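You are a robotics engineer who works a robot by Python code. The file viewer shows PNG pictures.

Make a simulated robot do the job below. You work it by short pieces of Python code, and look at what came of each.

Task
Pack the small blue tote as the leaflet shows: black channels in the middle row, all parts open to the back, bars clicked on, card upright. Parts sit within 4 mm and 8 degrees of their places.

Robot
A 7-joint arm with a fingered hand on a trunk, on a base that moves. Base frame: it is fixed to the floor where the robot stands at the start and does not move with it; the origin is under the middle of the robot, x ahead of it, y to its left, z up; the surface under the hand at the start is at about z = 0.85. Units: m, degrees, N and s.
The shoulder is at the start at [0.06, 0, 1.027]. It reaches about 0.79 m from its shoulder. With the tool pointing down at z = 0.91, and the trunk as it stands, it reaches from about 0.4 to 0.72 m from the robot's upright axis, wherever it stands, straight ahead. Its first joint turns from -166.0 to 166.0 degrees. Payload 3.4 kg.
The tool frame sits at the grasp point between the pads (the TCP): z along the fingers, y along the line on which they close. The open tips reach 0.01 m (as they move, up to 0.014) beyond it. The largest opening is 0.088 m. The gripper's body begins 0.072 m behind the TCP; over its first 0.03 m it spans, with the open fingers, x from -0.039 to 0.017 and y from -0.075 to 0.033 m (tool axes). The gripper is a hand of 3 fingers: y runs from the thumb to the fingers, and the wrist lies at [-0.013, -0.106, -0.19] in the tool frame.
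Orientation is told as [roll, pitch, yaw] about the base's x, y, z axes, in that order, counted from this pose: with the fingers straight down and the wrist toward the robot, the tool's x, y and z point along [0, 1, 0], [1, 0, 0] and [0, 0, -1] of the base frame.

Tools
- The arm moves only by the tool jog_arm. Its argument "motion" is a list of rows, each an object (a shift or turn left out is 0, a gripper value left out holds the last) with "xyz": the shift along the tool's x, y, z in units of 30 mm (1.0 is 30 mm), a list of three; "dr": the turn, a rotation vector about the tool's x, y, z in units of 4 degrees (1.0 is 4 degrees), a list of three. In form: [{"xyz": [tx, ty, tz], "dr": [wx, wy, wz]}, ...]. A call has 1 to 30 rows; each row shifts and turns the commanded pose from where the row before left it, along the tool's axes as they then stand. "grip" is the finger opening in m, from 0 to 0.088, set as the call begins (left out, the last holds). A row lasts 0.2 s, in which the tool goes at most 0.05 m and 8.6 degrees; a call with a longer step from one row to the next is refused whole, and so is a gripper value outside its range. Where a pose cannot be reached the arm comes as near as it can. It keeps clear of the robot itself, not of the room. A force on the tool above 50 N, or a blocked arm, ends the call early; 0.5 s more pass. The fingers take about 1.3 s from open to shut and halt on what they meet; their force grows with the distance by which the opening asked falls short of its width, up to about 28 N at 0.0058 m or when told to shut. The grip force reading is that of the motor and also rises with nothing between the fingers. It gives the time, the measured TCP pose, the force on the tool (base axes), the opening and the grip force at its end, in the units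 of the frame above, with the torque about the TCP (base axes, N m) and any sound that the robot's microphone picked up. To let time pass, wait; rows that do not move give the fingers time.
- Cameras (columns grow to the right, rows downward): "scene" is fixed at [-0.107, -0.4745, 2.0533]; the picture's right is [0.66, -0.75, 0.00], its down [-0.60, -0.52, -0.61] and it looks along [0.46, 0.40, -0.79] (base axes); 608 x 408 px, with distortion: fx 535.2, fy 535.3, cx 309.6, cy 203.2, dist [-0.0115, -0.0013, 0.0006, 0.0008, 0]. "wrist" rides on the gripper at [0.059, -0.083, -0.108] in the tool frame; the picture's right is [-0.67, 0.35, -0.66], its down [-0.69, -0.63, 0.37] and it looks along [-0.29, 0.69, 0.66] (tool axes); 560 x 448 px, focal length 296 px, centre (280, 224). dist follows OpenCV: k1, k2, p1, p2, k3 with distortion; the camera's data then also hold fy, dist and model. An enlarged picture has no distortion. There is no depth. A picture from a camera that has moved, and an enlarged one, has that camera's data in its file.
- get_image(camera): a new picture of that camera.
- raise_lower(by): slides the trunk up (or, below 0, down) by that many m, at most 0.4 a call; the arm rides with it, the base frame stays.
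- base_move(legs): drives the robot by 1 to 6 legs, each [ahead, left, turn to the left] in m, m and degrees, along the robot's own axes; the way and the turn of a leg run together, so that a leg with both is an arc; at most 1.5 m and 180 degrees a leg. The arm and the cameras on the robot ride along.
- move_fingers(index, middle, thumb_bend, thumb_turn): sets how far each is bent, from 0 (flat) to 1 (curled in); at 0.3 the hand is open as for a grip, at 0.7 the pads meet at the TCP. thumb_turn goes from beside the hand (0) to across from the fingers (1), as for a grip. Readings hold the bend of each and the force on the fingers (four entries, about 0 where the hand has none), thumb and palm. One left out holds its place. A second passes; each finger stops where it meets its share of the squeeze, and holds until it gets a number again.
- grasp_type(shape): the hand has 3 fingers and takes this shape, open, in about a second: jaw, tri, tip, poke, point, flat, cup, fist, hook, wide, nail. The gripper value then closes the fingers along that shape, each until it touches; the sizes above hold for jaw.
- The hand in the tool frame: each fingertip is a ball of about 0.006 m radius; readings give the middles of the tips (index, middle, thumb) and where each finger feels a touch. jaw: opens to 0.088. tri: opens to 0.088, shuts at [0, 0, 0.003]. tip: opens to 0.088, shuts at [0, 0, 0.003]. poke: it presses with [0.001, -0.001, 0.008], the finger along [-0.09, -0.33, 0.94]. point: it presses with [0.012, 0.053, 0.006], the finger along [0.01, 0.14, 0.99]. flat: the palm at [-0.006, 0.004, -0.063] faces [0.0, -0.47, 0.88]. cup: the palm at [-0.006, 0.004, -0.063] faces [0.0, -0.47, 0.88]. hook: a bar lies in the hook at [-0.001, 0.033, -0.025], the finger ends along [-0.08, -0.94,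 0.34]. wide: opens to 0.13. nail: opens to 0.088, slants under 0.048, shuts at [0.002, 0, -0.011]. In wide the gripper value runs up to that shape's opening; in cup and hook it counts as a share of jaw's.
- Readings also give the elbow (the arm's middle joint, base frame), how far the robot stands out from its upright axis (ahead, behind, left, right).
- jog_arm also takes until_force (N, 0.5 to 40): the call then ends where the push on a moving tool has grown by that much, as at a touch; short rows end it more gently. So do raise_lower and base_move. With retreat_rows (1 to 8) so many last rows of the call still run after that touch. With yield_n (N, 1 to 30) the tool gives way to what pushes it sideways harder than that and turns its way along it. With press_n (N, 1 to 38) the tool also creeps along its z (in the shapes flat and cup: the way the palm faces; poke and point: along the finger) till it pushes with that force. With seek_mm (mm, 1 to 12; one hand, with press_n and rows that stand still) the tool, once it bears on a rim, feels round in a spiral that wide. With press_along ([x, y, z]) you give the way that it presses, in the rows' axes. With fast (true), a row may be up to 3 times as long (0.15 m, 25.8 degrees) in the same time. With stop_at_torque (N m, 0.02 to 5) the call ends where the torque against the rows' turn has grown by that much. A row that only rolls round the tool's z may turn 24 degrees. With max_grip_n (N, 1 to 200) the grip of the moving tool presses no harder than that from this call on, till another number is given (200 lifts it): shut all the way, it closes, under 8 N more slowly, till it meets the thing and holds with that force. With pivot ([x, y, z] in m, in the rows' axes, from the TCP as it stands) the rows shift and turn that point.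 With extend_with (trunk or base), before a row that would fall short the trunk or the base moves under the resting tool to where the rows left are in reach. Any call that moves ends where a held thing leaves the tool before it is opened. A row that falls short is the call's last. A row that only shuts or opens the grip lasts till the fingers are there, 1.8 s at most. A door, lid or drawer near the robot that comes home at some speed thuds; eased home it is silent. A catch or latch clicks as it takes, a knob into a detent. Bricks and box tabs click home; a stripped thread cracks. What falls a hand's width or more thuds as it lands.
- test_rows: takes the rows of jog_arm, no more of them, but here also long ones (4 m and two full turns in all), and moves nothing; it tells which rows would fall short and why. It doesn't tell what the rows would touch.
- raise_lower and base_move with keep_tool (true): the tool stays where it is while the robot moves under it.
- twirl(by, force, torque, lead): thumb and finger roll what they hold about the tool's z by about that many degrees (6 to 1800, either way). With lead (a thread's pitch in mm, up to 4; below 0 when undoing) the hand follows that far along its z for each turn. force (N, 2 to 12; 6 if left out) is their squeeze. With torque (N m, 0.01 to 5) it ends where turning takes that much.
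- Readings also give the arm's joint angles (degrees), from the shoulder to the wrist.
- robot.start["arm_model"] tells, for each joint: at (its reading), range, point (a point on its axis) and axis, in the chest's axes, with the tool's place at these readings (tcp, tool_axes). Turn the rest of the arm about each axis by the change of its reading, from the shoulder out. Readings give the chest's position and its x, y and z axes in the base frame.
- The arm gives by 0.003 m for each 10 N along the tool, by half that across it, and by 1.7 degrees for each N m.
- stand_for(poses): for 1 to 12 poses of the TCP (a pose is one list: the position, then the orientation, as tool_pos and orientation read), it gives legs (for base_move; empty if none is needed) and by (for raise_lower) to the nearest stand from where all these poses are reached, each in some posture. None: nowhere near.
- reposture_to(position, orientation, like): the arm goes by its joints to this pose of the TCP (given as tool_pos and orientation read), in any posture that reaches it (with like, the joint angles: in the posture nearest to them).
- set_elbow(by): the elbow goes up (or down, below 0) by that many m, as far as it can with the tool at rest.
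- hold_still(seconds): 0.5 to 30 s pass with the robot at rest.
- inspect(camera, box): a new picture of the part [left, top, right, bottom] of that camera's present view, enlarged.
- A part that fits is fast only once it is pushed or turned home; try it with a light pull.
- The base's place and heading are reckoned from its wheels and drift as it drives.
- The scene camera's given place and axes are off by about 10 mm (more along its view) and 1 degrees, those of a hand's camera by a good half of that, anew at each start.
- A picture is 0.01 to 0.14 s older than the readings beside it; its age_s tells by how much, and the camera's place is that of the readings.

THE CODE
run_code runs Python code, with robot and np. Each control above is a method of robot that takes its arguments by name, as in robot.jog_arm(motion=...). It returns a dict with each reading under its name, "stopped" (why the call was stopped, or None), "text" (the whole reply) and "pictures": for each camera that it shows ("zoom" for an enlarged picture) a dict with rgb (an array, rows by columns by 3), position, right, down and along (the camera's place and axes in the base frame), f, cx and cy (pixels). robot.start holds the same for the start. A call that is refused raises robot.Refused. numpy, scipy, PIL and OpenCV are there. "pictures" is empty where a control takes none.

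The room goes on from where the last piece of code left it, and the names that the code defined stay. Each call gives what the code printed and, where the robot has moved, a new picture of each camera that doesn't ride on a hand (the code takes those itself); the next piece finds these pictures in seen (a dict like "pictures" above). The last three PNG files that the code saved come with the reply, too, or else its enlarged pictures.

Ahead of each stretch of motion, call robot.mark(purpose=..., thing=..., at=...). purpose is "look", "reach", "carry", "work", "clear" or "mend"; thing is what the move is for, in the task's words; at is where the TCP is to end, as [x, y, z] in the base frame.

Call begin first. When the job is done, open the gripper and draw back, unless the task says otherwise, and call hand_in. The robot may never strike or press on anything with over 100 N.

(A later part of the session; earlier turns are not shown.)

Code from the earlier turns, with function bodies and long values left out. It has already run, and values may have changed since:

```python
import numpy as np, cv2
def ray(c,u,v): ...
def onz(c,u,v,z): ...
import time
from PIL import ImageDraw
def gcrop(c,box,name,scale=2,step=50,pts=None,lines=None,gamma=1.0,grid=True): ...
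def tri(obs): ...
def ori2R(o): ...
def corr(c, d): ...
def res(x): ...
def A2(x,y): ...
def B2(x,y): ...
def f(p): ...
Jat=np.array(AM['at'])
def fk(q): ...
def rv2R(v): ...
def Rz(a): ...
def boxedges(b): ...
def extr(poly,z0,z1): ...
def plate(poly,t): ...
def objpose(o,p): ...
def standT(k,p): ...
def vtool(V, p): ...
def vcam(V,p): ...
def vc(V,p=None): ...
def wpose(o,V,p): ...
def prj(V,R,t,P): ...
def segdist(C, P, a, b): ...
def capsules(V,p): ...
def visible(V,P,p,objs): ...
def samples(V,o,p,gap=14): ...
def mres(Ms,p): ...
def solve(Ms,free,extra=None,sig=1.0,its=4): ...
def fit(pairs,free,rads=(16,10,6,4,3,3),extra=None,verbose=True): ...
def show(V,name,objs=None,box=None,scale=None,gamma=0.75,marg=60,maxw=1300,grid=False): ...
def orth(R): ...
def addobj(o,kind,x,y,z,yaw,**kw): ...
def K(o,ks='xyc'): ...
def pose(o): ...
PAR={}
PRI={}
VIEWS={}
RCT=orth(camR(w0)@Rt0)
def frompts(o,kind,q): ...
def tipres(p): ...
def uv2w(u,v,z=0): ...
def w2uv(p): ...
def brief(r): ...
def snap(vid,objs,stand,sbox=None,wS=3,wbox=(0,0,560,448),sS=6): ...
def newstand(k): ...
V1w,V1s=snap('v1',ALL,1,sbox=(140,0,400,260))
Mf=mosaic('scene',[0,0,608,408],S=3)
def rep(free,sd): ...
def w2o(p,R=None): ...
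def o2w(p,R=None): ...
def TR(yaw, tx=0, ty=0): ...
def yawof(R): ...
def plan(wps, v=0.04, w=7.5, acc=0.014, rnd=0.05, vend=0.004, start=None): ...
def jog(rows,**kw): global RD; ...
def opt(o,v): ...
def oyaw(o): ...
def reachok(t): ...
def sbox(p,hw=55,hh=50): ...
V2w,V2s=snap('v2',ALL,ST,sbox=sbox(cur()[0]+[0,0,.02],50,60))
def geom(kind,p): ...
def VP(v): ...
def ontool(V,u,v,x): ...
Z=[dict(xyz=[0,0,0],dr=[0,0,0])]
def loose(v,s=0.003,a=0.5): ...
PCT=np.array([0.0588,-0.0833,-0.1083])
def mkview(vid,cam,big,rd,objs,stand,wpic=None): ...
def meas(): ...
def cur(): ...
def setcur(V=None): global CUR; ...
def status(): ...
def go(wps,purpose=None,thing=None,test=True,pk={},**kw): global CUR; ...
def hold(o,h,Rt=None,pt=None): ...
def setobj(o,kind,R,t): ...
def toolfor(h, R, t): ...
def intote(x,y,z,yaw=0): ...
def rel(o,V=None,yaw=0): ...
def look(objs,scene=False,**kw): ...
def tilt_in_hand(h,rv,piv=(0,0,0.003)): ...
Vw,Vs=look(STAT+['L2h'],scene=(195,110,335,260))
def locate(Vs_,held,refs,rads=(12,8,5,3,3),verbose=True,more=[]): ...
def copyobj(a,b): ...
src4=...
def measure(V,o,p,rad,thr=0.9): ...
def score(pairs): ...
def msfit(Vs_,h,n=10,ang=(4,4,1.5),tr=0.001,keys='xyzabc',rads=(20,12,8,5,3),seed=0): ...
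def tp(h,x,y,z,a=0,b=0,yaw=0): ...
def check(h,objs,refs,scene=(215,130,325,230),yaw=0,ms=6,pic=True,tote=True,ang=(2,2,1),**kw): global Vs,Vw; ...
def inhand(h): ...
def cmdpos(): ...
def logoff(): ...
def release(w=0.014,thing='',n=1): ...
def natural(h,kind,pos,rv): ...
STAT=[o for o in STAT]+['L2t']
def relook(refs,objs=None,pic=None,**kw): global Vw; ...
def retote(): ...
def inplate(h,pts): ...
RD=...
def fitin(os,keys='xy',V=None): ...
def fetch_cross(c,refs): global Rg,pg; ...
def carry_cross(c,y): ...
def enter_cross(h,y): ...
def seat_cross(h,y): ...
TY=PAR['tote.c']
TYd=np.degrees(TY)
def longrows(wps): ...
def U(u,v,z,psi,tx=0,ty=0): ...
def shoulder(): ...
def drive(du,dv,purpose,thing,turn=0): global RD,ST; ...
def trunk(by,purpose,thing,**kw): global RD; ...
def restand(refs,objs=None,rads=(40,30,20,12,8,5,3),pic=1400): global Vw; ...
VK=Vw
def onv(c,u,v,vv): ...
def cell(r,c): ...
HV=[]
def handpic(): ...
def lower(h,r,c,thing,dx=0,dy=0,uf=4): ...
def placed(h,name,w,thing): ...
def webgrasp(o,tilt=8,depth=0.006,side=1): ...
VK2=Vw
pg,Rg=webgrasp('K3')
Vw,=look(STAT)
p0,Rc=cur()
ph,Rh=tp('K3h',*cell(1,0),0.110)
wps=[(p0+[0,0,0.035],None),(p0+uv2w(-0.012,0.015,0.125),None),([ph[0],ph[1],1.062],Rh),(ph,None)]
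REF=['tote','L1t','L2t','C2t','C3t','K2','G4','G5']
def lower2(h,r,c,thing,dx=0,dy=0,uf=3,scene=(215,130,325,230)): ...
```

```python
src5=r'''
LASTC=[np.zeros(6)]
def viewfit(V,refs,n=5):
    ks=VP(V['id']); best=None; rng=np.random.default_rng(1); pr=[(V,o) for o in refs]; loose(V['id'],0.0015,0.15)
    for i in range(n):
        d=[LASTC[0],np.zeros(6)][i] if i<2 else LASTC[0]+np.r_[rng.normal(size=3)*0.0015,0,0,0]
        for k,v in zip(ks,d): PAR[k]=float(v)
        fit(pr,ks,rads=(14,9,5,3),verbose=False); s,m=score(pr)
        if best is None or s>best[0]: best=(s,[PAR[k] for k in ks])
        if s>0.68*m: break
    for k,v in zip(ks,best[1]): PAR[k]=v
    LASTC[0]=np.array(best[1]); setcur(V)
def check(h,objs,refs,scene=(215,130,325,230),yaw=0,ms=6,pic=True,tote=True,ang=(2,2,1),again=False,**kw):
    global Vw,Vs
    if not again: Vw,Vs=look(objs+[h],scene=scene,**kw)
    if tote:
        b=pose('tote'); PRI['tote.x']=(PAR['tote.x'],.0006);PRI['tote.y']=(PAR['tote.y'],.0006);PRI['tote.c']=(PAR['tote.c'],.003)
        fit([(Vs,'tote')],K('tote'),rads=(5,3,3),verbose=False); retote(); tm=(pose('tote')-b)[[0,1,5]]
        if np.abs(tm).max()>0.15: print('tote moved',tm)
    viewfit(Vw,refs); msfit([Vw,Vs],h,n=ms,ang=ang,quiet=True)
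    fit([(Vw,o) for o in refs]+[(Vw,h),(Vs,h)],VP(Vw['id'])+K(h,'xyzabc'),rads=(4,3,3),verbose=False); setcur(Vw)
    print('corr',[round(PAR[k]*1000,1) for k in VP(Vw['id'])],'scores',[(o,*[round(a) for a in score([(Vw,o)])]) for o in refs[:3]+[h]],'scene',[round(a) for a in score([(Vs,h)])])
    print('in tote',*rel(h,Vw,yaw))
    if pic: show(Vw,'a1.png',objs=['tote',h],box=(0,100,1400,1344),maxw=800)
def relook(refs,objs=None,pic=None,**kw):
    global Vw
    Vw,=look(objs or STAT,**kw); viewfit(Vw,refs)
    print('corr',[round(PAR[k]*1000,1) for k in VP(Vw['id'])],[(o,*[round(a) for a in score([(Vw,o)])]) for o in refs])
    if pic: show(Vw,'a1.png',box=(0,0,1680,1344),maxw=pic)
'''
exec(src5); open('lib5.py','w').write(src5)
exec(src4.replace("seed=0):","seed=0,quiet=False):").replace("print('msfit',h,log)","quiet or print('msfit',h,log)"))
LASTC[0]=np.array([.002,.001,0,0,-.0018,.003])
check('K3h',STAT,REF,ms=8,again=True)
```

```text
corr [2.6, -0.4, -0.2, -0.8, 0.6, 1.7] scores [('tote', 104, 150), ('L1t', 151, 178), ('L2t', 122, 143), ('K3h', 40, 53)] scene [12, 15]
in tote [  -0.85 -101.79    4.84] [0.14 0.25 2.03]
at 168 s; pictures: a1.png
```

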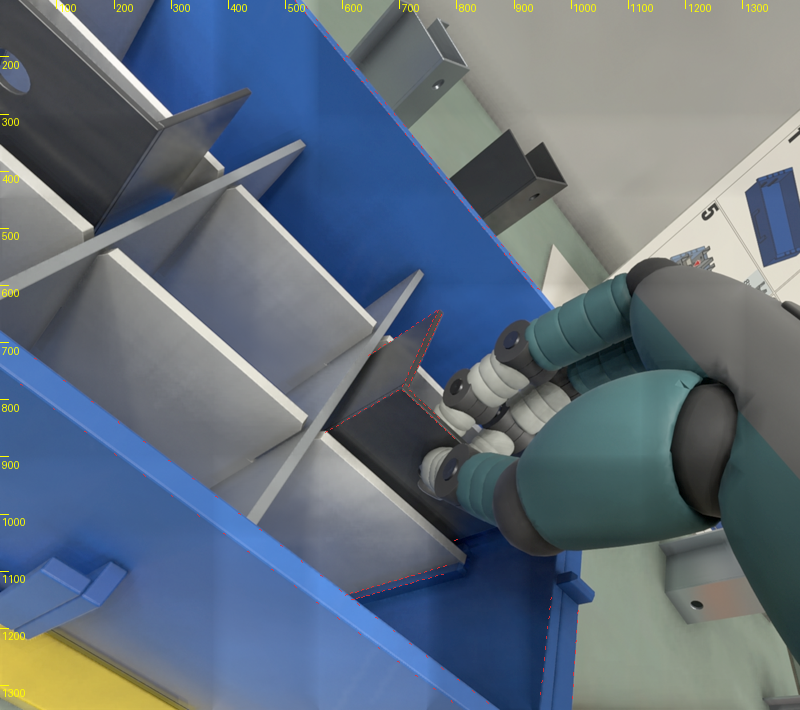

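```python
def spheres_overlay(V,S,name,scale=2,box=None):
    h,w=V['rgb'].shape[:2]; box=box or (0,0,w,h); im=gcrop(V,box,name,scale,grid=False,gamma=0.6,step=100); d=ImageDraw.Draw(im); R,C=vcam(V,PAR)
    uv,z=prj(V,R,C,np.array([s[0] for s in S]))
    for (u,v),zz,s in zip(uv,z,S):
        r=V['f']*s[1]/zz*scale; X=(u-box[0])*scale; Y=(v-box[1])*scale; d.ellipse([X-r,Y-r,X+r,Y+r],outline=(255,0,0))
    im.save(name)
p_,R_,pts_,ax_=fk(Jat); print((pts_[5]-p_)@R_,(pts_[6]-p_)@R_,ax_[6]@R_)
WR=(pts_[5]-p_)@R_; HA=ax_[6]@R_
def handspheres(tips):
    f=np.array(tips); S=[]
    for s,r in((0.035,0.043),(0.06,0.043),(0.085,0.04),(0.11,0.03)): S.append((WR+HA*s,r))
    S+=[(np.array([-0.008,-0.012,-0.088]),0.022),(np.array([-0.004,0.012,-0.076]),0.02)]
    for i,x in((0,0.011),(1,-0.014)):
        y=f[i][1]; pip=np.array([x,0.027+0.5*max(y-0.002,0),-0.029]); dip=np.array([x*0.8,0.013+0.8*y,-0.007]); mcp=np.array([x,0.024,-0.068])
        S+=[(f[i],0.006),(dip,0.008),((dip+pip)/2,0.007),(pip,0.0085),((pip+mcp)/2,0.008),(mcp,0.009)]
    y=f[2][1]; ip=np.array([0,-0.012+0.68*y,-0.011]); mc=np.array([0,-0.029+0.16*y,-0.041])
    S+=[(f[2],0.007),(ip,0.009),((ip+mc)/2,0.008),(mc,0.01),(np.array([0,-0.03,-0.062]),0.014)]
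    cp=PCT+RCT.T@np.array([PAR['W0'],PAR['W1'],PAR['W2']]); S.append((cp-RCT[2]*0.012,0.022))
    return S
def armspheres(pts,ax):
    S=[]
    for t in np.linspace(0.1,0.9,7): S.append((pts[3]+t*(pts[5]-pts[3]),0.052-0.01*t))
    for t in np.linspace(0.2,0.9,4): S.append((pts[1]+t*(pts[3]-pts[1]),0.06))
    for s in(-0.018,0.018): S+=[(pts[5]+ax[5]*s,0.045),(pts[3]+ax[3]*s,0.06)]
    return S
def allspheres(V):
    Rt,pt=vtool(V,PAR); Rs,ts=standT(V['stand'],PAR); _,_,pts,ax=fk(V['q']); pts=(pts@V['Rch'].T+V['pch'])@Rs.T+ts; ax=ax@V['Rch'].T@Rs.T
    return [(pt+Rt@c,r) for c,r in handspheres(V['tips'])]+armspheres(pts,ax)
spheres_overlay(HV[0],allspheres(HV[0]),'a1.png'); spheres_overlay(HV[2],allspheres(HV[2]),'a2.png'); spheres_overlay(V2s,allspheres(V2s),'a3.png',box=(0,50,450,500),scale=2.4)
```

```text
[-0.0127 -0.106  -0.1898] [-0.0127 -0.0639 -0.1339] [-0.0001  0.6018  0.7986]
at 168 s; pictures: a1.png, a2.png, a3.png
```

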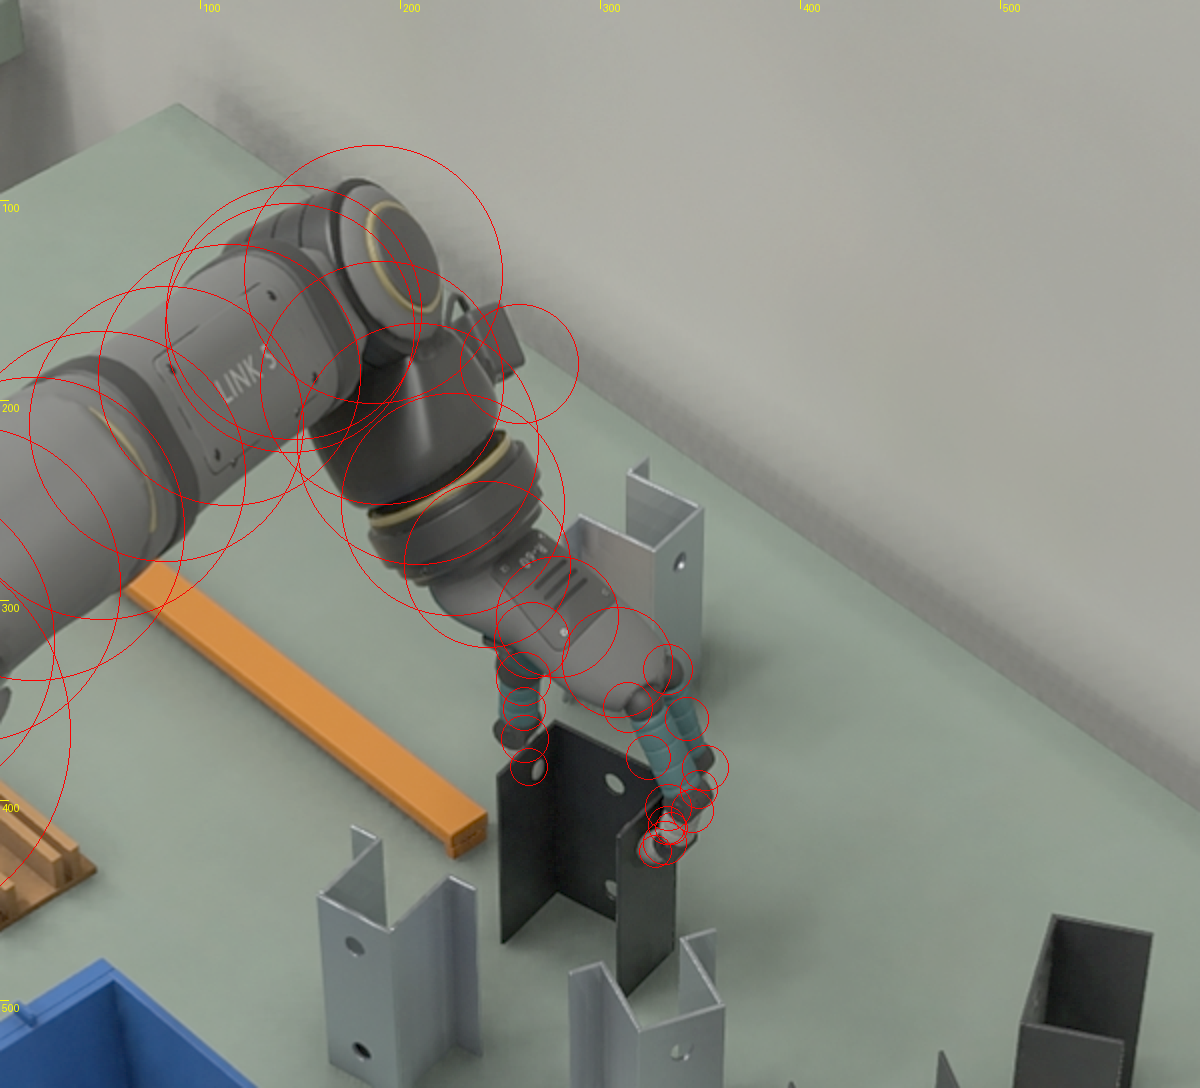

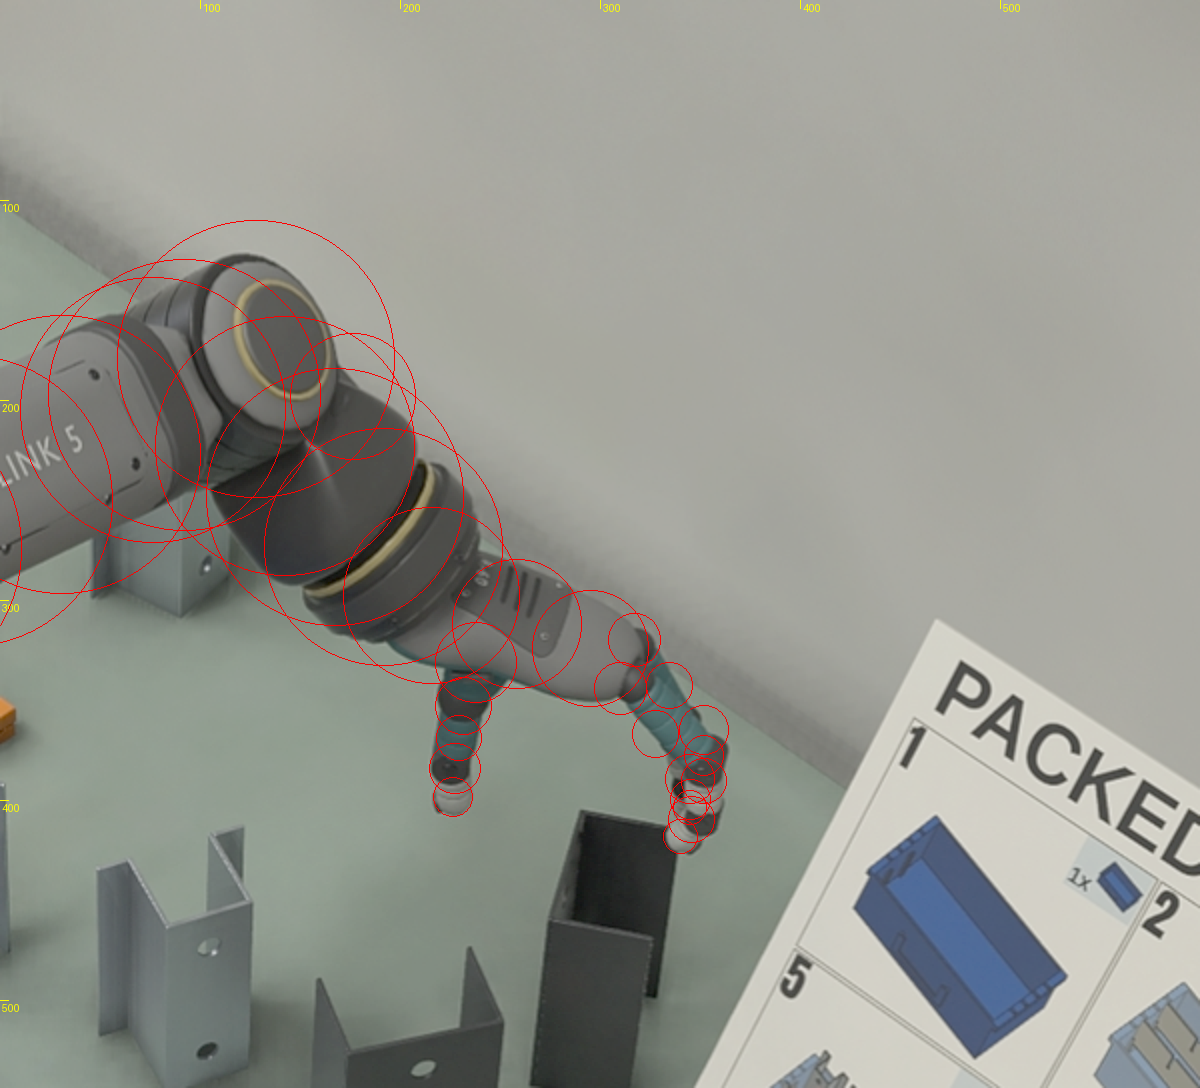

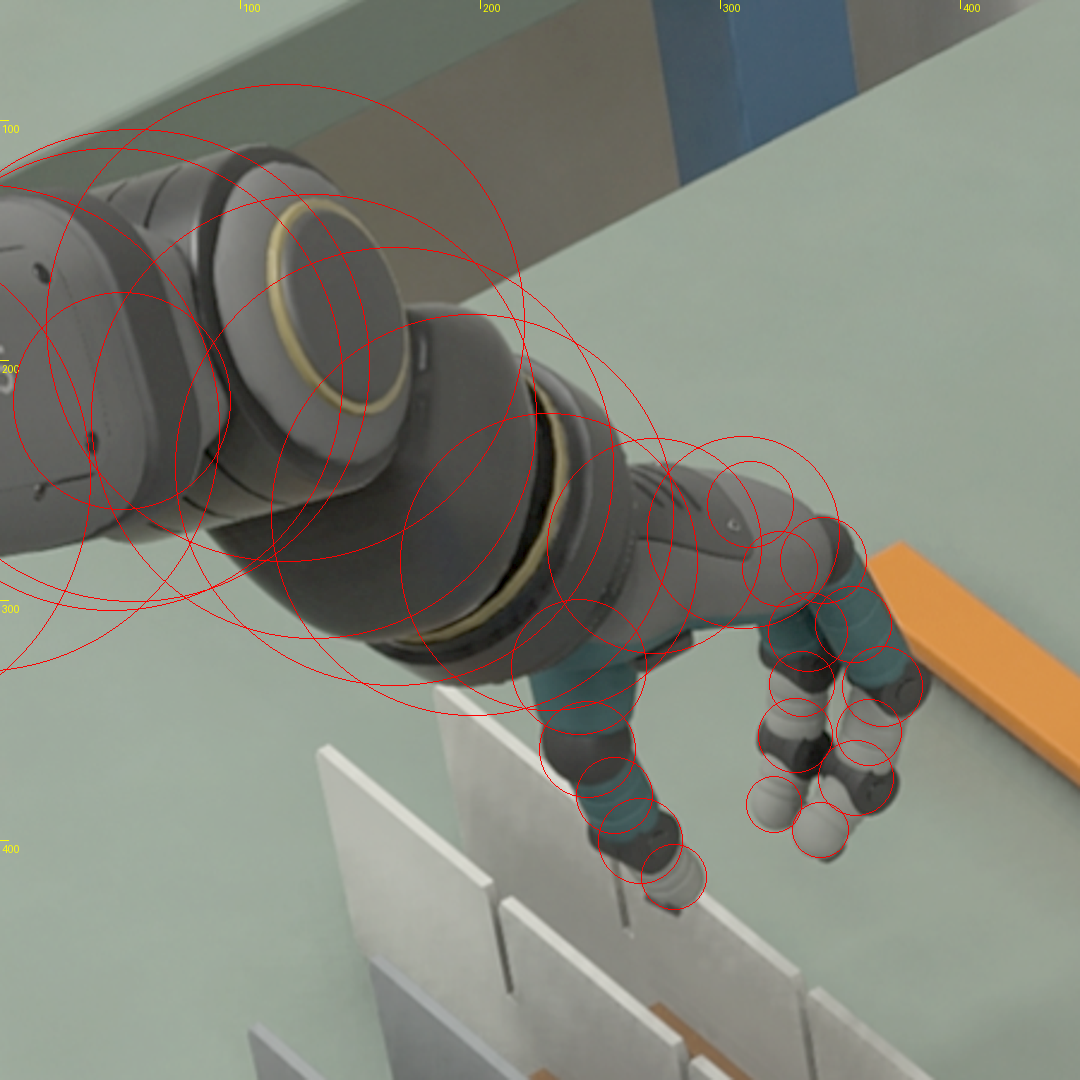

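```python
dSn=np.array([PAR['S%d'%i] for i in range(6)]); cf=corr(Mf,dSn)
gcrop(Mf,(0,480,760,1224),'a1.png',2,step=50,gamma=0.6,grid=True)
Vp=[V for k,V in VIEWS.items() if k.endswith('w') and 'K1h' in V['objs']]
gcrop(Vp[0],(0,0,700,700),'a2.png',1.5,gamma=0.55); gcrop(Vp[1],(0,0,1000,500),'a3.png',1.3,gamma=0.55)
```

```text
at 168 s; pictures: a1.png, a2.png, a3.png
```

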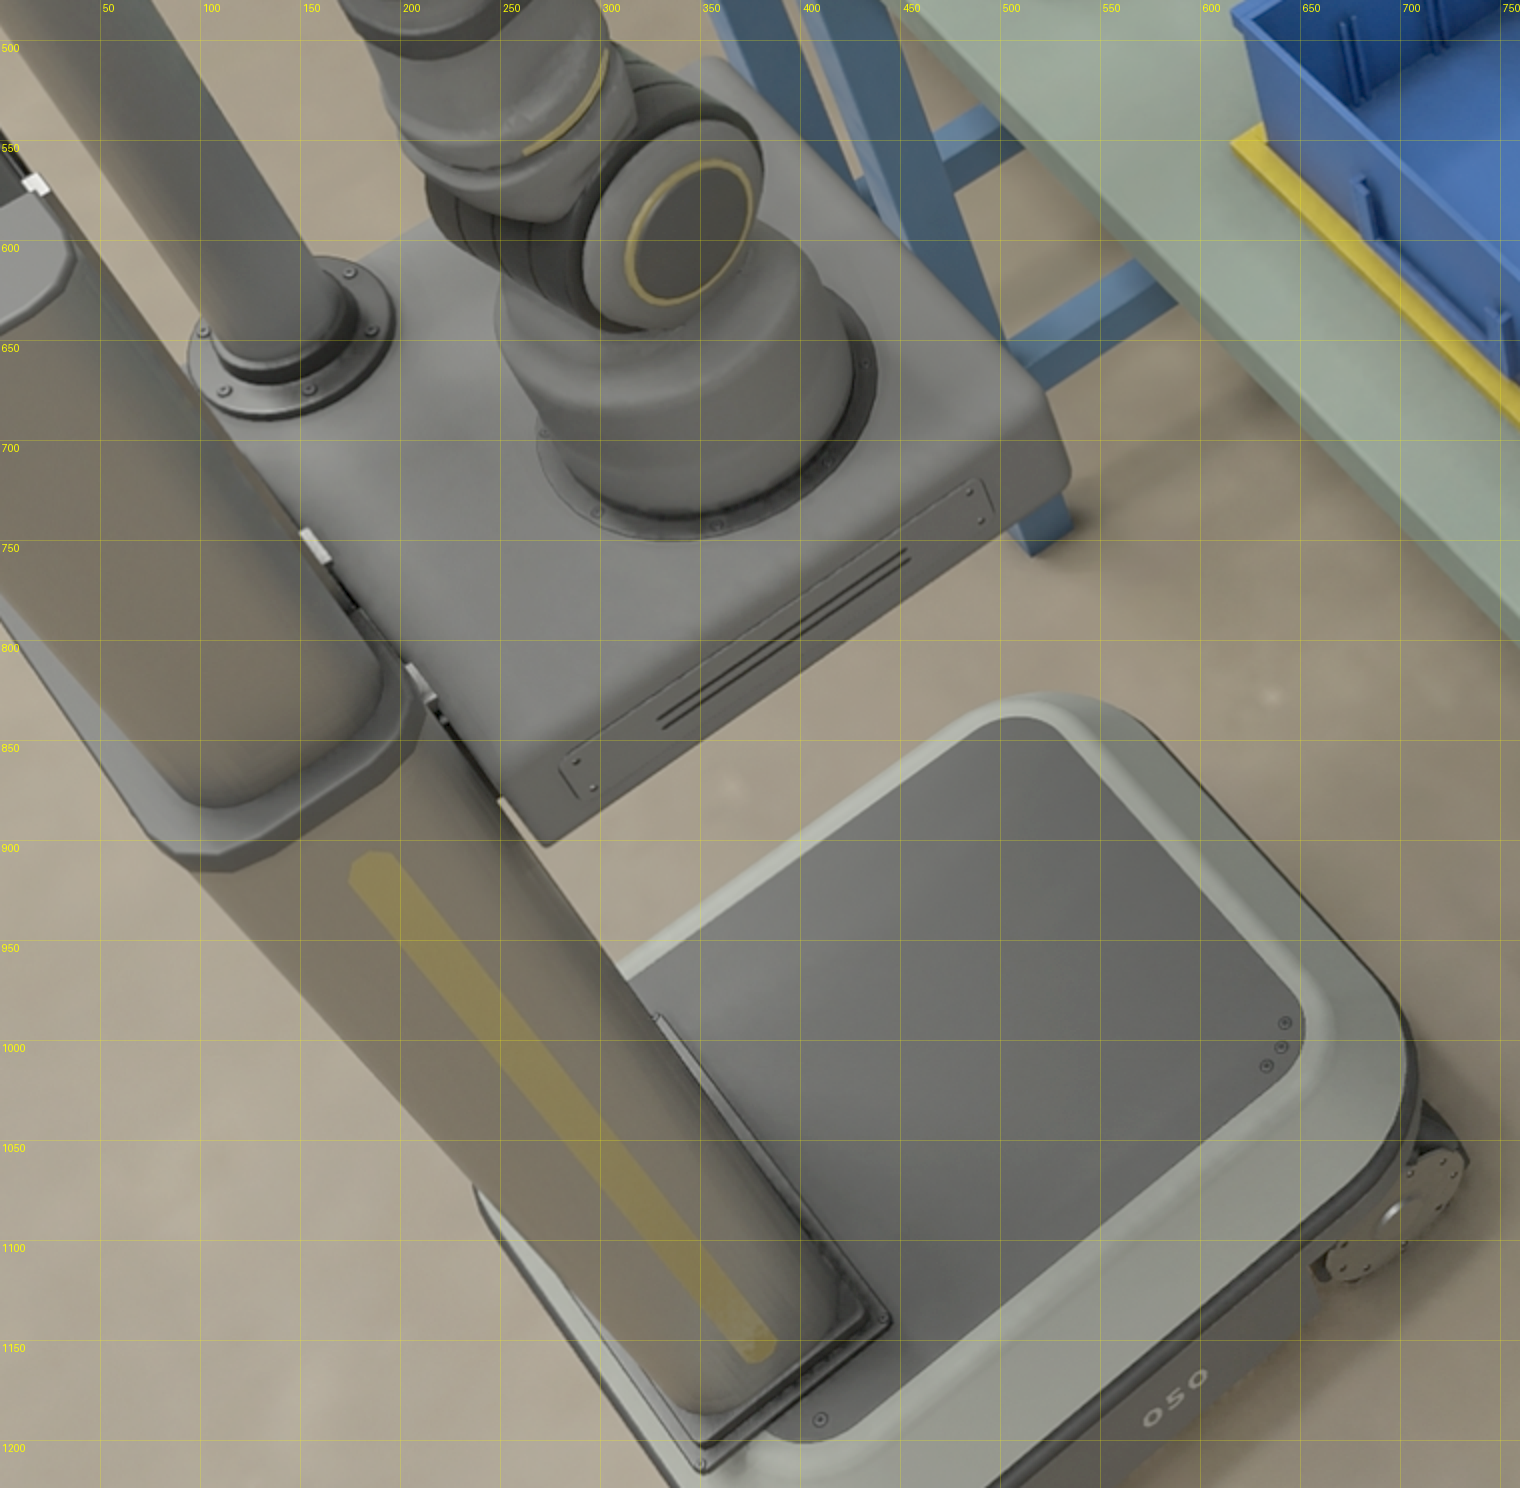

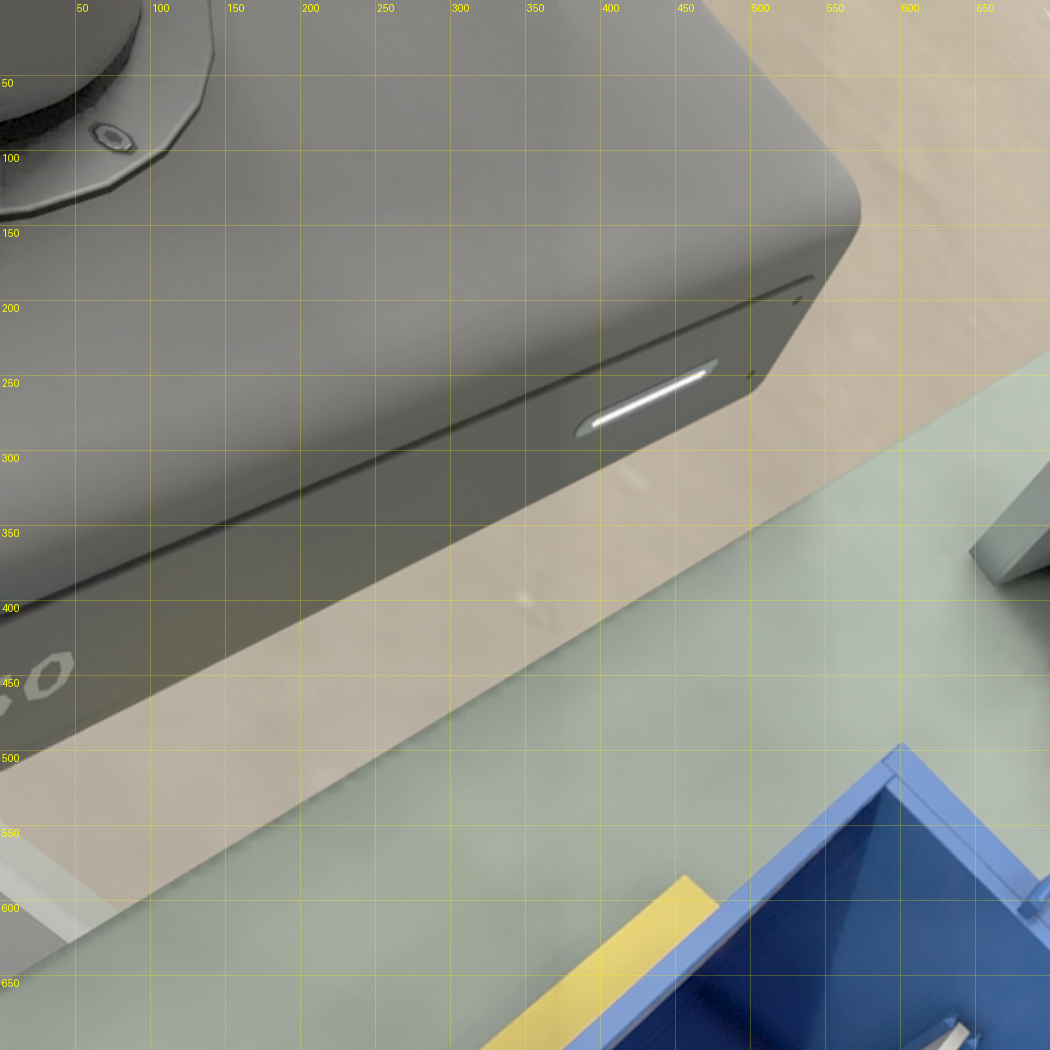

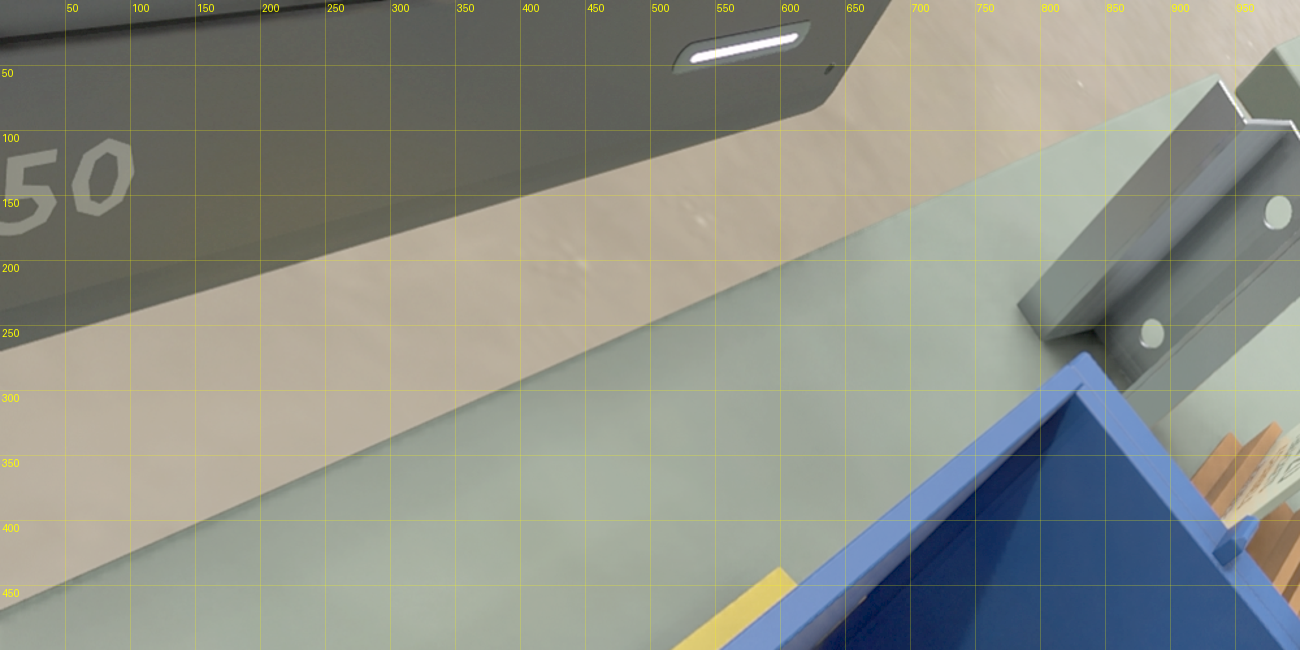

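```python
def tochest(V,p):
    Rs,ts=standT(V['stand'],PAR); return V['Rch'].T@(Rs.T@(p-ts)-V['pch'])
c0,c1=vc(Vp[0]),vc(Vp[1])
for n,a,b in[('led end',(469,248),(613,28)),('led start',(394,283),(531,46)),('bottom corner',(503,262),(631,83)),('0 glyph',(33,451),(78,137))]:
    p,e=tri([(c0,*a),(c1,*b)]); print(n,tochest(Vp[0],p),np.round(e,2))
def onchest(V,c,u,v,ax,val):
    o=tochest(V,c['position']); d=tochest(V,c['position']+ray(c,u,v))-o; return o+d*(val-o[ax])/d[ax]
xf=0.18
print('front bottom edge',onchest(Vp[1],c1,0,270,0,xf),onchest(Vp[1],c1,400,151,0,xf))
print('top left corner',onchest(Vp[0],c0,574,140,2,-0.155),onchest(Vp[0],c0,470,0,2,-0.155))
for p in[(520,675),(358,508),(250,860)]: print('top',onchest(V1s,cf,*p,2,-0.155))
for p in[(533,722),(273,903),(400,813)]: print('right bottom',onchest(V1s,cf,*p,1,-0.115))
print('column',onchest(V1s,cf,205,850,1,-0.11),onchest(V1s,cf,445,1142,1,-0.12))
print('table edge',[w2uv(onz(c1,*p,PAR['ztab'])).round(4) for p in[(0,469),(930,58)]],[w2uv(onz(cf,*p,PAR['ztab'])).round(4) for p in[(305,328),(800,815),(1197,1222)]])
```

```text
led end [ 0.1772  0.133  -0.1996] [0.03 0.03]
led start [ 0.1768  0.0935 -0.2008] [0.04 0.04]
bottom corner [ 0.1741  0.1809 -0.2331] [0.23 0.23]
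0 glyph [ 0.1772 -0.0343 -0.2001] [0.27 0.27]
front bottom edge [ 0.18   -0.0499 -0.2235] [ 0.18    0.0497 -0.223 ]
top left corner [ 0.1772  0.1661 -0.155 ] [ 0.1216  0.1745 -0.155 ]
top [ 0.1696 -0.1007 -0.155 ]
top [ 0.1686  0.173  -0.155 ]
top [-0.1003 -0.1028 -0.155 ]
right bottom [ 0.1613 -0.115  -0.2073]
right bottom [-0.1053 -0.115  -0.2081]
right bottom [ 0.0204 -0.115  -0.2057]
column [-0.1231 -0.11   -0.0998] [-0.1037 -0.12   -0.7953]
table edge [array([0.3277, 0.3316, 0.8502]), array([0.3292, 0.9232, 0.8502])] [array([0.3299, 0.9351, 0.8502]), array([0.3349, 0.1029, 0.8502]), array([ 0.3287, -0.3554,  0.8502])]
at 168 s; pictures: none, as the robot has not moved
```

```python
print('left leg foot',[w2uv(onz(cf,*p,0)).round(3) for p in[(516,757),(536,742)]])
src6=r'''
def handspheres(w):
    # w: half distance between the tip centres
    f=np.array([[0.005,w,0.003],[-0.0095,w+0.001,0.003],[0,-w-0.001,0.002]]); S=[]
    for s,r in((0.035,0.038),(0.06,0.038),(0.083,0.036),(0.11,0.028)): S.append((WR+HA*s,r))
    S+=[(np.array([-0.008,-0.012,-0.088]),0.021),(np.array([-0.004,0.012,-0.076]),0.02)]
    cp=PCT+RCT.T@np.array([PAR['W0'],PAR['W1'],PAR['W2']]); S+=[(cp-RCT[2]*0.008,0.021),(cp-RCT[2]*0.025,0.021)]
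    T=[]
    for i,x in((0,0.011),(1,-0.014)):
        y=f[i][1]; pip=np.array([x,0.027+0.5*max(y-0.002,0),-0.029]); dip=np.array([x*0.8,0.013+0.8*y,-0.007]); mcp=np.array([x,0.024,-0.068])
        S+=[(dip,0.008),((dip+pip)/2,0.007),(pip,0.0085),((pip+mcp)/2,0.008),(mcp,0.009)]; T.append((f[i],0.006))
    y=f[2][1]; ip=np.array([0,-0.012+0.68*y,-0.011]); mc=np.array([0,-0.029+0.16*y,-0.041])
    S+=[(ip,0.009),((ip+mc)/2,0.008),(mc,0.01),(np.array([0,-0.03,-0.062]),0.014)]; T.append((f[2],0.007))
    S+=T
    return np.array([s[0] for s in S]),np.array([s[1] for s in S])
def dbox(P,lo,hi):
    d=np.maximum(np.array(lo)-P,P-np.array(hi)); return np.linalg.norm(np.maximum(d,0),axis=-1)+np.minimum(d.max(-1),0)
PA=np.array([0.689,0,0.852]); PD=np.array([0.8335,0,1.1155])-PA; PL=np.linalg.norm(PD); PD/=PL; PN=np.array([PD[2],0,-PD[0]])
def dtri2(Q,T):
    ds=[];ins=np.ones(len(Q),bool)
    for i in range(3):
        a,b=T[i],T[(i+1)%3]; e=b-a; t=np.clip((Q-a)@e/(e@e),0,1); ds.append(np.linalg.norm(Q-a-t[:,None]*e,axis=1)); ins&=(e[0]*(Q[:,1]-a[1])-e[1]*(Q[:,0]-a[0]))>0
    return np.where(ins,0,np.min(ds,0))
GT=np.array([[0.695,0.852],[0.868,0.852],[0.809,1.065]])
OBST=['G3','G4','G5','G6','G2']
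def envd(P,obst=None):
    # P in table axes (u,v,z): distances to each thing
    Q=np.stack([(P-PA)@PD,P[:,1],(P-PA)@PN],1)
    D={'panel':dbox(Q,[0,-0.324,0],[PL,0.097,0.006]),'wall':0.987-P[:,0],'table':dbox(P,[0.329,-0.358,0.8],[0.987,0.935,0.853]),'tote':dbox(P,[0.393,0.141,0.85],[0.553,0.439,0.955])}
    t=dtri2(P[:,[0,2]],GT); D['gusset']=np.minimum(np.hypot(t,P[:,1]-0.010),np.hypot(t,P[:,1]+0.24))-0.003
    for o in (OBST if obst is None else obst):
        R,t=objpose(o,PAR); D[o]=dbox((P@Rz(TY).T-t)@R,[-.019,-.029,0],[.019,.029,.09])
    return D
def armsph(S,E,W,a6=None):
    C=[E+t*(W-E) for t in np.linspace(0.1,0.9,9)]; r=[0.047-0.012*t for t in np.linspace(0.1,0.9,9)]
    C+=[S+t*(E-S) for t in(0.4,0.7,1.0)]; r+=[0.055,0.055,0.065]
    if a6 is None: C.append(W); r.append(0.047)
    else: C+=[W+a6*0.013,W-a6*0.013]; r+=[0.039,0.039]
    return np.array(C),np.array(r)
def standclear(us,vs,h):
    Rh=Rz(h); S=np.array([us,vs,0.9]); ax=S-Rh@[0.0606,0,0]
    pts=[[0.393,v] for v in np.linspace(0.141,0.439,12)]+[[u,0.141] for u in np.linspace(0.393,0.553,6)]
    pts=np.array([[*p,0.9] for p in pts]); d=dbox((pts-ax)@Rh,[-0.105,-0.108,0],[0.178,0.182,2]).min()
    for o in('G5','G6','G8'): d=min(d,dbox(((w2uv(objpose(o,PAR)[1])-ax)@Rh)[None],[-0.105,-0.108,-2],[0.178,0.182,2])[0]-0.035)
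    d=min(d,min(0.329-(ax+Rh@[-0.105,y,0])[0] for y in(-0.13,0.13)))
    legs=np.array([[u,-0.265,0.9] for u in np.linspace(0.36,0.9,12)]); d=min(d,dbox((legs-ax)@Rh,[-0.2,-0.2,0],[0.2,0.2,2]).min()-0.05)
    return d
'''
exec(src6); open('lib6.py','w').write(src6)
RK=Rz(PAR['K4.c']-TY); tK=w2uv(objpose('K4',PAR)[1]); KB=np.array(geom('chan',PAR)[1]).reshape(-1,3,2)
HSo={'pinch':handspheres(0.011),'str':handspheres(0.043)}
def grasp(fam,sg,phi,tilt,dyaw,s,dep):
    H=PAR['kH']
    if fam=='web': c=np.array([-0.018,s,H-dep]); a=0
    elif fam=='legL': c=np.array([s,0.028,H-dep]); a=90
    elif fam=='legR': c=np.array([s,-0.028,H-dep]); a=90
    else: c=np.array([s,0,H-dep]); a=90
    R=RK@ori2R([0,0,a+(0 if sg>0 else 180)+dyaw])@rv2R(np.radians([0,phi,0]))@rv2R(np.radians([tilt,0,0]))
    return tK+RK@c-R@[-0.002,0,0.003],R
def evalg(fam,sg,x,verbose=False):
    us,vs,h,sw,phi,tilt,dyaw,s,dep=x
    p,R=grasp(fam,sg,phi,tilt,dyaw,s,dep); C,r=HSo['str' if fam=='str' else 'pinch']; C=p+C@R.T
    S=np.array([us,vs,1.115]); W=p+R@WR; L=np.linalg.norm(W-S); Lc=min(L,0.572); e=(W-S)/L
    a=(0.2627**2-0.3125**2+Lc**2)/(2*Lc); hh=np.sqrt(max(0.2627**2-a*a,0)); up=np.array([0,0,1])-e*e[2]; up/=np.linalg.norm(up); lf=np.cross(up,e)
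    E=S+a*e+hh*(np.cos(sw)*up+np.sin(sw)*lf); f=(W-E)/np.linalg.norm(W-E); ha=R@HA; a6=np.cross(f,ha); a6/=np.linalg.norm(a6)
    Ca,ra=armsph(S,E,W,a6); D=envd(np.r_[C,Ca]); rr=np.r_[r,ra]
    out={k:(v-rr).min() for k,v in D.items()}
    Q=(C[:-3]-tK)@RK; out['self']=min((dbox(Q,b[:,0],b[:,1])-r[:-3]).min() for b in KB)*4+0.012
    out['reach']=(0.562-L)*2+0.01; out['stand']=standclear(us,vs,h); out['q6']=(108-np.degrees(np.arccos(f@ha)))/500
    if verbose: print(fam,sg,np.round(x,3),{k:round(v*1000) for k,v in out.items() if v<0.05},'W',W.round(3),'E',E.round(3),'L %.3f'%L)
    return min(out.values())
from scipy.optimize import differential_evolution
RES={}
t0=time.time()
for fam in('web','legL','str'):
    for sg in(1,-1):
        b=[(0.15,0.48),(-0.15,0.35),(-0.5,0.9),(-1.5,1.6),(-75,75),(-16,4) if fam!='str' else (-12,12),(-8,8),(-0.016,0.016) if fam=='web' else (-0.009,0.009),(0.008,0.014) if fam!='str' else (0.012,0.03)]
        s_=differential_evolution(lambda x:-evalg(fam,sg,x),b,maxiter=45,popsize=9,seed=1,polish=False,tol=1e-4)
        RES[fam,sg]=s_.x; print('best %.1f'%(-s_.fun*1000),end=' '); evalg(fam,sg,s_.x,True)
print(time.time()-t0)
```

```text
left leg foot [array([0.36 , 0.884, 0.   ]), array([0.398, 0.885, 0.   ])]
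best 0.0 web 1 [  0.43    0.103  -0.113   0.972 -49.477   1.063  -6.72   -0.013   0.009] {'panel': 19, 'wall': 20, 'gusset': 43, 'self': 27, 'stand': 0} W [0.873 0.134 1.065] E [0.62  0.265 1.195] L 0.447
best -4.9 web -1 [  0.472   0.008   0.073   0.09  -40.629   3.942  -7.996  -0.008   0.008] {'panel': -5, 'wall': -5, 'gusset': 40, 'self': -1, 'stand': -3, 'q6': 15} W [ 0.945 -0.18   1.09 ] E [ 0.693 -0.067  1.237] L 0.509
best 0.0 legL 1 [ 0.469  0.064 -0.037  0.196 -6.525  3.488  0.257  0.008  0.013] {'panel': 7, 'wall': 13, 'gusset': 46, 'self': 50, 'stand': 0} W [ 0.909 -0.091  1.126] E [0.667 0.029 1.284] L 0.467
best 0.0 legL -1 [  0.297   0.266   0.386   1.244  58.776 -13.055  -1.209  -0.007   0.01 ] {'panel': 46, 'wall': 41, 'gusset': 13, 'self': 5, 'reach': 16, 'stand': 0} W [0.84  0.185 1.006] E [0.557 0.292 1.087] L 0.559
best 0.0 str 1 [ 0.435 -0.01  -0.033 -0.329  4.925  7.536 -1.144 -0.009  0.022] {'panel': 5, 'wall': 19, 'self': 20, 'stand': 0} W [ 0.925 -0.111  1.121] E [ 0.642 -0.099  1.251] L 0.501
best 15.2 str -1 [ 0.306  0.036  0.647  1.123 56.481 -8.915 -4.235  0.005  0.013] {'panel': 15, 'wall': 22, 'gusset': 15, 'self': 36, 'reach': 16, 'stand': 15} W [0.844 0.15  1.014] E [0.543 0.149 1.098] L 0.559
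43.348024129867554
at 168 s; pictures: none, as the robot has not moved
```

```python
exec(src6.replace("[-0.105,-0.108,0],[0.178,0.182,2]","[-0.105,-0.108,-2],[0.178,0.182,2]").replace("[-0.2,-0.2,0]","[-0.2,-0.2,-2]").replace("-0.265,0.9","-0.305,0.9"))
t0=time.time()
for fam,sg in(('web',1),('legL',-1),('legL',1),('str',-1),('str',1)):
    for seed in(1,2):
        b=[(0.2,0.48),(-0.12,0.3),(-0.3,0.9),(-1.0,1.6),(-75,75),(-16,4) if fam!='str' else (-12,12),(-8,8),(-0.016,0.016) if fam=='web' else (-0.009,0.009),(0.008,0.014) if fam!='str' else (0.012,0.03)]
        s_=differential_evolution(lambda x:-evalg(fam,sg,x),b,maxiter=110,popsize=9,seed=seed,polish=False,tol=1e-4)
        RES[fam,sg,seed]=s_.x; print('best %.1f'%(-s_.fun*1000),end=' '); evalg(fam,sg,s_.x,True)
print(time.time()-t0)
```

```text
best 16.7 web 1 [  0.322   0.018   0.717   1.535 -60.646  -6.918  -7.953  -0.016   0.008] {'panel': 17, 'wall': 25, 'gusset': 36, 'self': 17, 'reach': 20, 'stand': 17} W [0.856 0.152 1.029] E [0.547 0.148 1.078] L 0.557
best 2.3 web 1 [  0.249   0.087   0.328   0.873 -74.996 -15.679   7.952   0.001   0.011] {'panel': 11, 'wall': 36, 'table': 10, 'gusset': 20, 'self': 2, 'reach': 20, 'stand': 37} W [0.785 0.149 0.979] E [0.497 0.171 1.098] L 0.557
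best 13.9 legL -1 [  0.328   0.007   0.657   0.901  58.107 -13.878  -2.943  -0.009   0.008] {'panel': 44, 'wall': 42, 'gusset': 14, 'self': 15, 'reach': 14, 'stand': 16} W [0.847 0.19  1.008] E [0.554 0.141 1.106] L 0.560
best 14.9 legL -1 [  0.329   0.009   0.673   0.971  54.294 -10.412  -6.031  -0.009   0.008] {'panel': 42, 'wall': 35, 'gusset': 16, 'self': 15, 'reach': 15, 'stand': 15} W [0.852 0.185 1.023] E [0.555 0.143 1.11 ] L 0.560
best 7.0 legL 1 [ 0.423 -0.048  0.     0.313 -0.653  2.185  0.726  0.005  0.011] {'panel': 9, 'wall': 12, 'stand': 7} W [ 0.925 -0.1    1.125] E [ 0.647 -0.029  1.249] L 0.505
best 7.0 legL 1 [ 0.427 -0.048 -0.     0.424 -0.116  3.51  -2.139  0.005  0.01 ] {'panel': 9, 'wall': 11, 'stand': 7} W [ 0.924 -0.095  1.128] E [ 0.649 -0.011  1.25 ] L 0.500
best 18.0 str -1 [  0.323   0.013   0.687   1.457  57.804 -10.737  -4.754   0.008   0.012] {'panel': 18, 'wall': 18, 'gusset': 18, 'self': 37, 'reach': 19, 'stand': 18} W [0.852 0.154 1.009] E [0.546 0.145 1.075] L 0.558
best 18.3 str -1 [  0.321   0.017   0.714   1.424  57.739 -11.818  -3.094   0.008   0.012] {'panel': 18, 'wall': 19, 'gusset': 18, 'self': 37, 'reach': 21, 'stand': 18} W [0.85  0.154 1.008] E [0.545 0.148 1.077] L 0.557
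best 7.0 str 1 [ 0.452 -0.048  0.     0.615  0.117 11.573  7.338 -0.005  0.025] {'panel': 8, 'wall': 14, 'table': 47, 'self': 14, 'stand': 7} W [ 0.927 -0.093  1.125] E [0.666 0.024 1.249] L 0.478
best 7.0 str 1 [ 0.437 -0.048 -0.    -0.347 -0.711  7.499  5.344  0.003  0.021] {'panel': 11, 'wall': 15, 'self': 20, 'stand': 7} W [ 0.927 -0.109  1.124] E [ 0.645 -0.124  1.257] L 0.493
200.26212739944458
at 168 s; pictures: none, as the robot has not moved
```

```python
def ev2(x):
    a=list(x[:3])+[0.7]+list(x[3:]); b=list(x[:3])+[1.7]+list(x[3:])
    return min(evalg('str',-1,a)+0.003,evalg('str',-1,b))
for hb in((-0.1,0.25),(0.25,0.6),(0.6,1.0)):
    s_=differential_evolution(lambda x:-ev2(x),[(0.2,0.48),(-0.12,0.2),hb,(40,75),(-14,6),(-10,8),(-0.006,0.009),(0.012,0.03)],maxiter=70,popsize=9,seed=3,polish=False,tol=1e-4)
    RES[hb]=s_.x; print('best %.1f'%(-s_.fun*1000))
    for sw in(0,0.7,1.5,2.2): evalg('str',-1,list(s_.x[:3])+[sw]+list(s_.x[3:]),True)
```

```text
best 7.0
str -1 [ 0.364 -0.048  0.     0.    62.367 -8.186 -6.191  0.005  0.027] {'panel': -6, 'wall': 21, 'table': 50, 'gusset': 7, 'self': 32, 'stand': 7, 'q6': 50} W [0.84  0.155 0.984] E [0.603 0.053 1.16 ] L 0.533
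str -1 [ 0.364 -0.048  0.     0.7   62.367 -8.186 -6.191  0.005  0.027] {'panel': 12, 'wall': 21, 'table': 50, 'gusset': 7, 'self': 32, 'stand': 7} W [0.84  0.155 0.984] E [0.57  0.114 1.136] L 0.533
str -1 [ 0.364 -0.048  0.     1.5   62.367 -8.186 -6.191  0.005  0.027] {'panel': 18, 'wall': 21, 'table': 50, 'tote': 44, 'gusset': 7, 'self': 32, 'stand': 7} W [0.84  0.155 0.984] E [0.538 0.142 1.064] L 0.533
str -1 [ 0.364 -0.048  0.     2.2   62.367 -8.186 -6.191  0.005  0.027] {'panel': 10, 'wall': 21, 'table': 50, 'tote': -18, 'gusset': 7, 'self': 32, 'stand': 7} W [0.84  0.155 0.984] E [0.53  0.117 0.995] L 0.533
best 16.8
str -1 [  0.326  -0.      0.599   0.     58.554 -13.928  -1.546   0.008   0.013] {'panel': 2, 'wall': 19, 'gusset': 17, 'self': 37, 'reach': 18, 'stand': 17} W [0.85  0.156 1.002] E [0.577 0.075 1.132] L 0.558
str -1 [  0.326  -0.      0.599   0.7    58.554 -13.928  -1.546   0.008   0.013] {'panel': 14, 'wall': 19, 'gusset': 17, 'self': 37, 'reach': 18, 'stand': 17} W [0.85  0.156 1.002] E [0.561 0.117 1.116] L 0.558
str -1 [  0.326  -0.      0.599   1.5    58.554 -13.928  -1.546   0.008   0.013] {'panel': 18, 'wall': 19, 'tote': 49, 'gusset': 17, 'self': 37, 'reach': 18, 'stand': 17} W [0.85  0.156 1.002] E [0.545 0.138 1.069] L 0.558
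str -1 [  0.326  -0.      0.599   2.2    58.554 -13.928  -1.546   0.008   0.013] {'panel': 13, 'wall': 19, 'tote': 6, 'gusset': 17, 'self': 37, 'reach': 18, 'stand': 17} W [0.85  0.156 1.002] E [0.54  0.122 1.024] L 0.558
best 17.6
str -1 [  0.319   0.021   0.738   0.     55.861 -13.383  -0.964   0.006   0.013] {'panel': 5, 'wall': 22, 'gusset': 18, 'self': 37, 'reach': 24, 'stand': 18} W [0.848 0.154 1.01 ] E [0.573 0.085 1.141] L 0.555
str -1 [  0.319   0.021   0.738   0.7    55.861 -13.383  -0.964   0.006   0.013] {'panel': 15, 'wall': 22, 'gusset': 18, 'self': 37, 'reach': 24, 'stand': 18} W [0.848 0.154 1.01 ] E [0.558 0.131 1.124] L 0.555
str -1 [  0.319   0.021   0.738   1.5    55.861 -13.383  -0.964   0.006   0.013] {'panel': 19, 'wall': 22, 'gusset': 18, 'self': 37, 'reach': 24, 'stand': 18} W [0.848 0.154 1.01 ] E [0.542 0.154 1.073] L 0.555
str -1 [  0.319   0.021   0.738   2.2    55.861 -13.383  -0.964   0.006   0.013] {'panel': 16, 'wall': 22, 'tote': 4, 'gusset': 18, 'self': 37, 'reach': 24, 'stand': 18} W [0.848 0.154 1.01 ] E [0.536 0.138 1.024] L 0.555
at 168 s; pictures: none, as the robot has not moved
```

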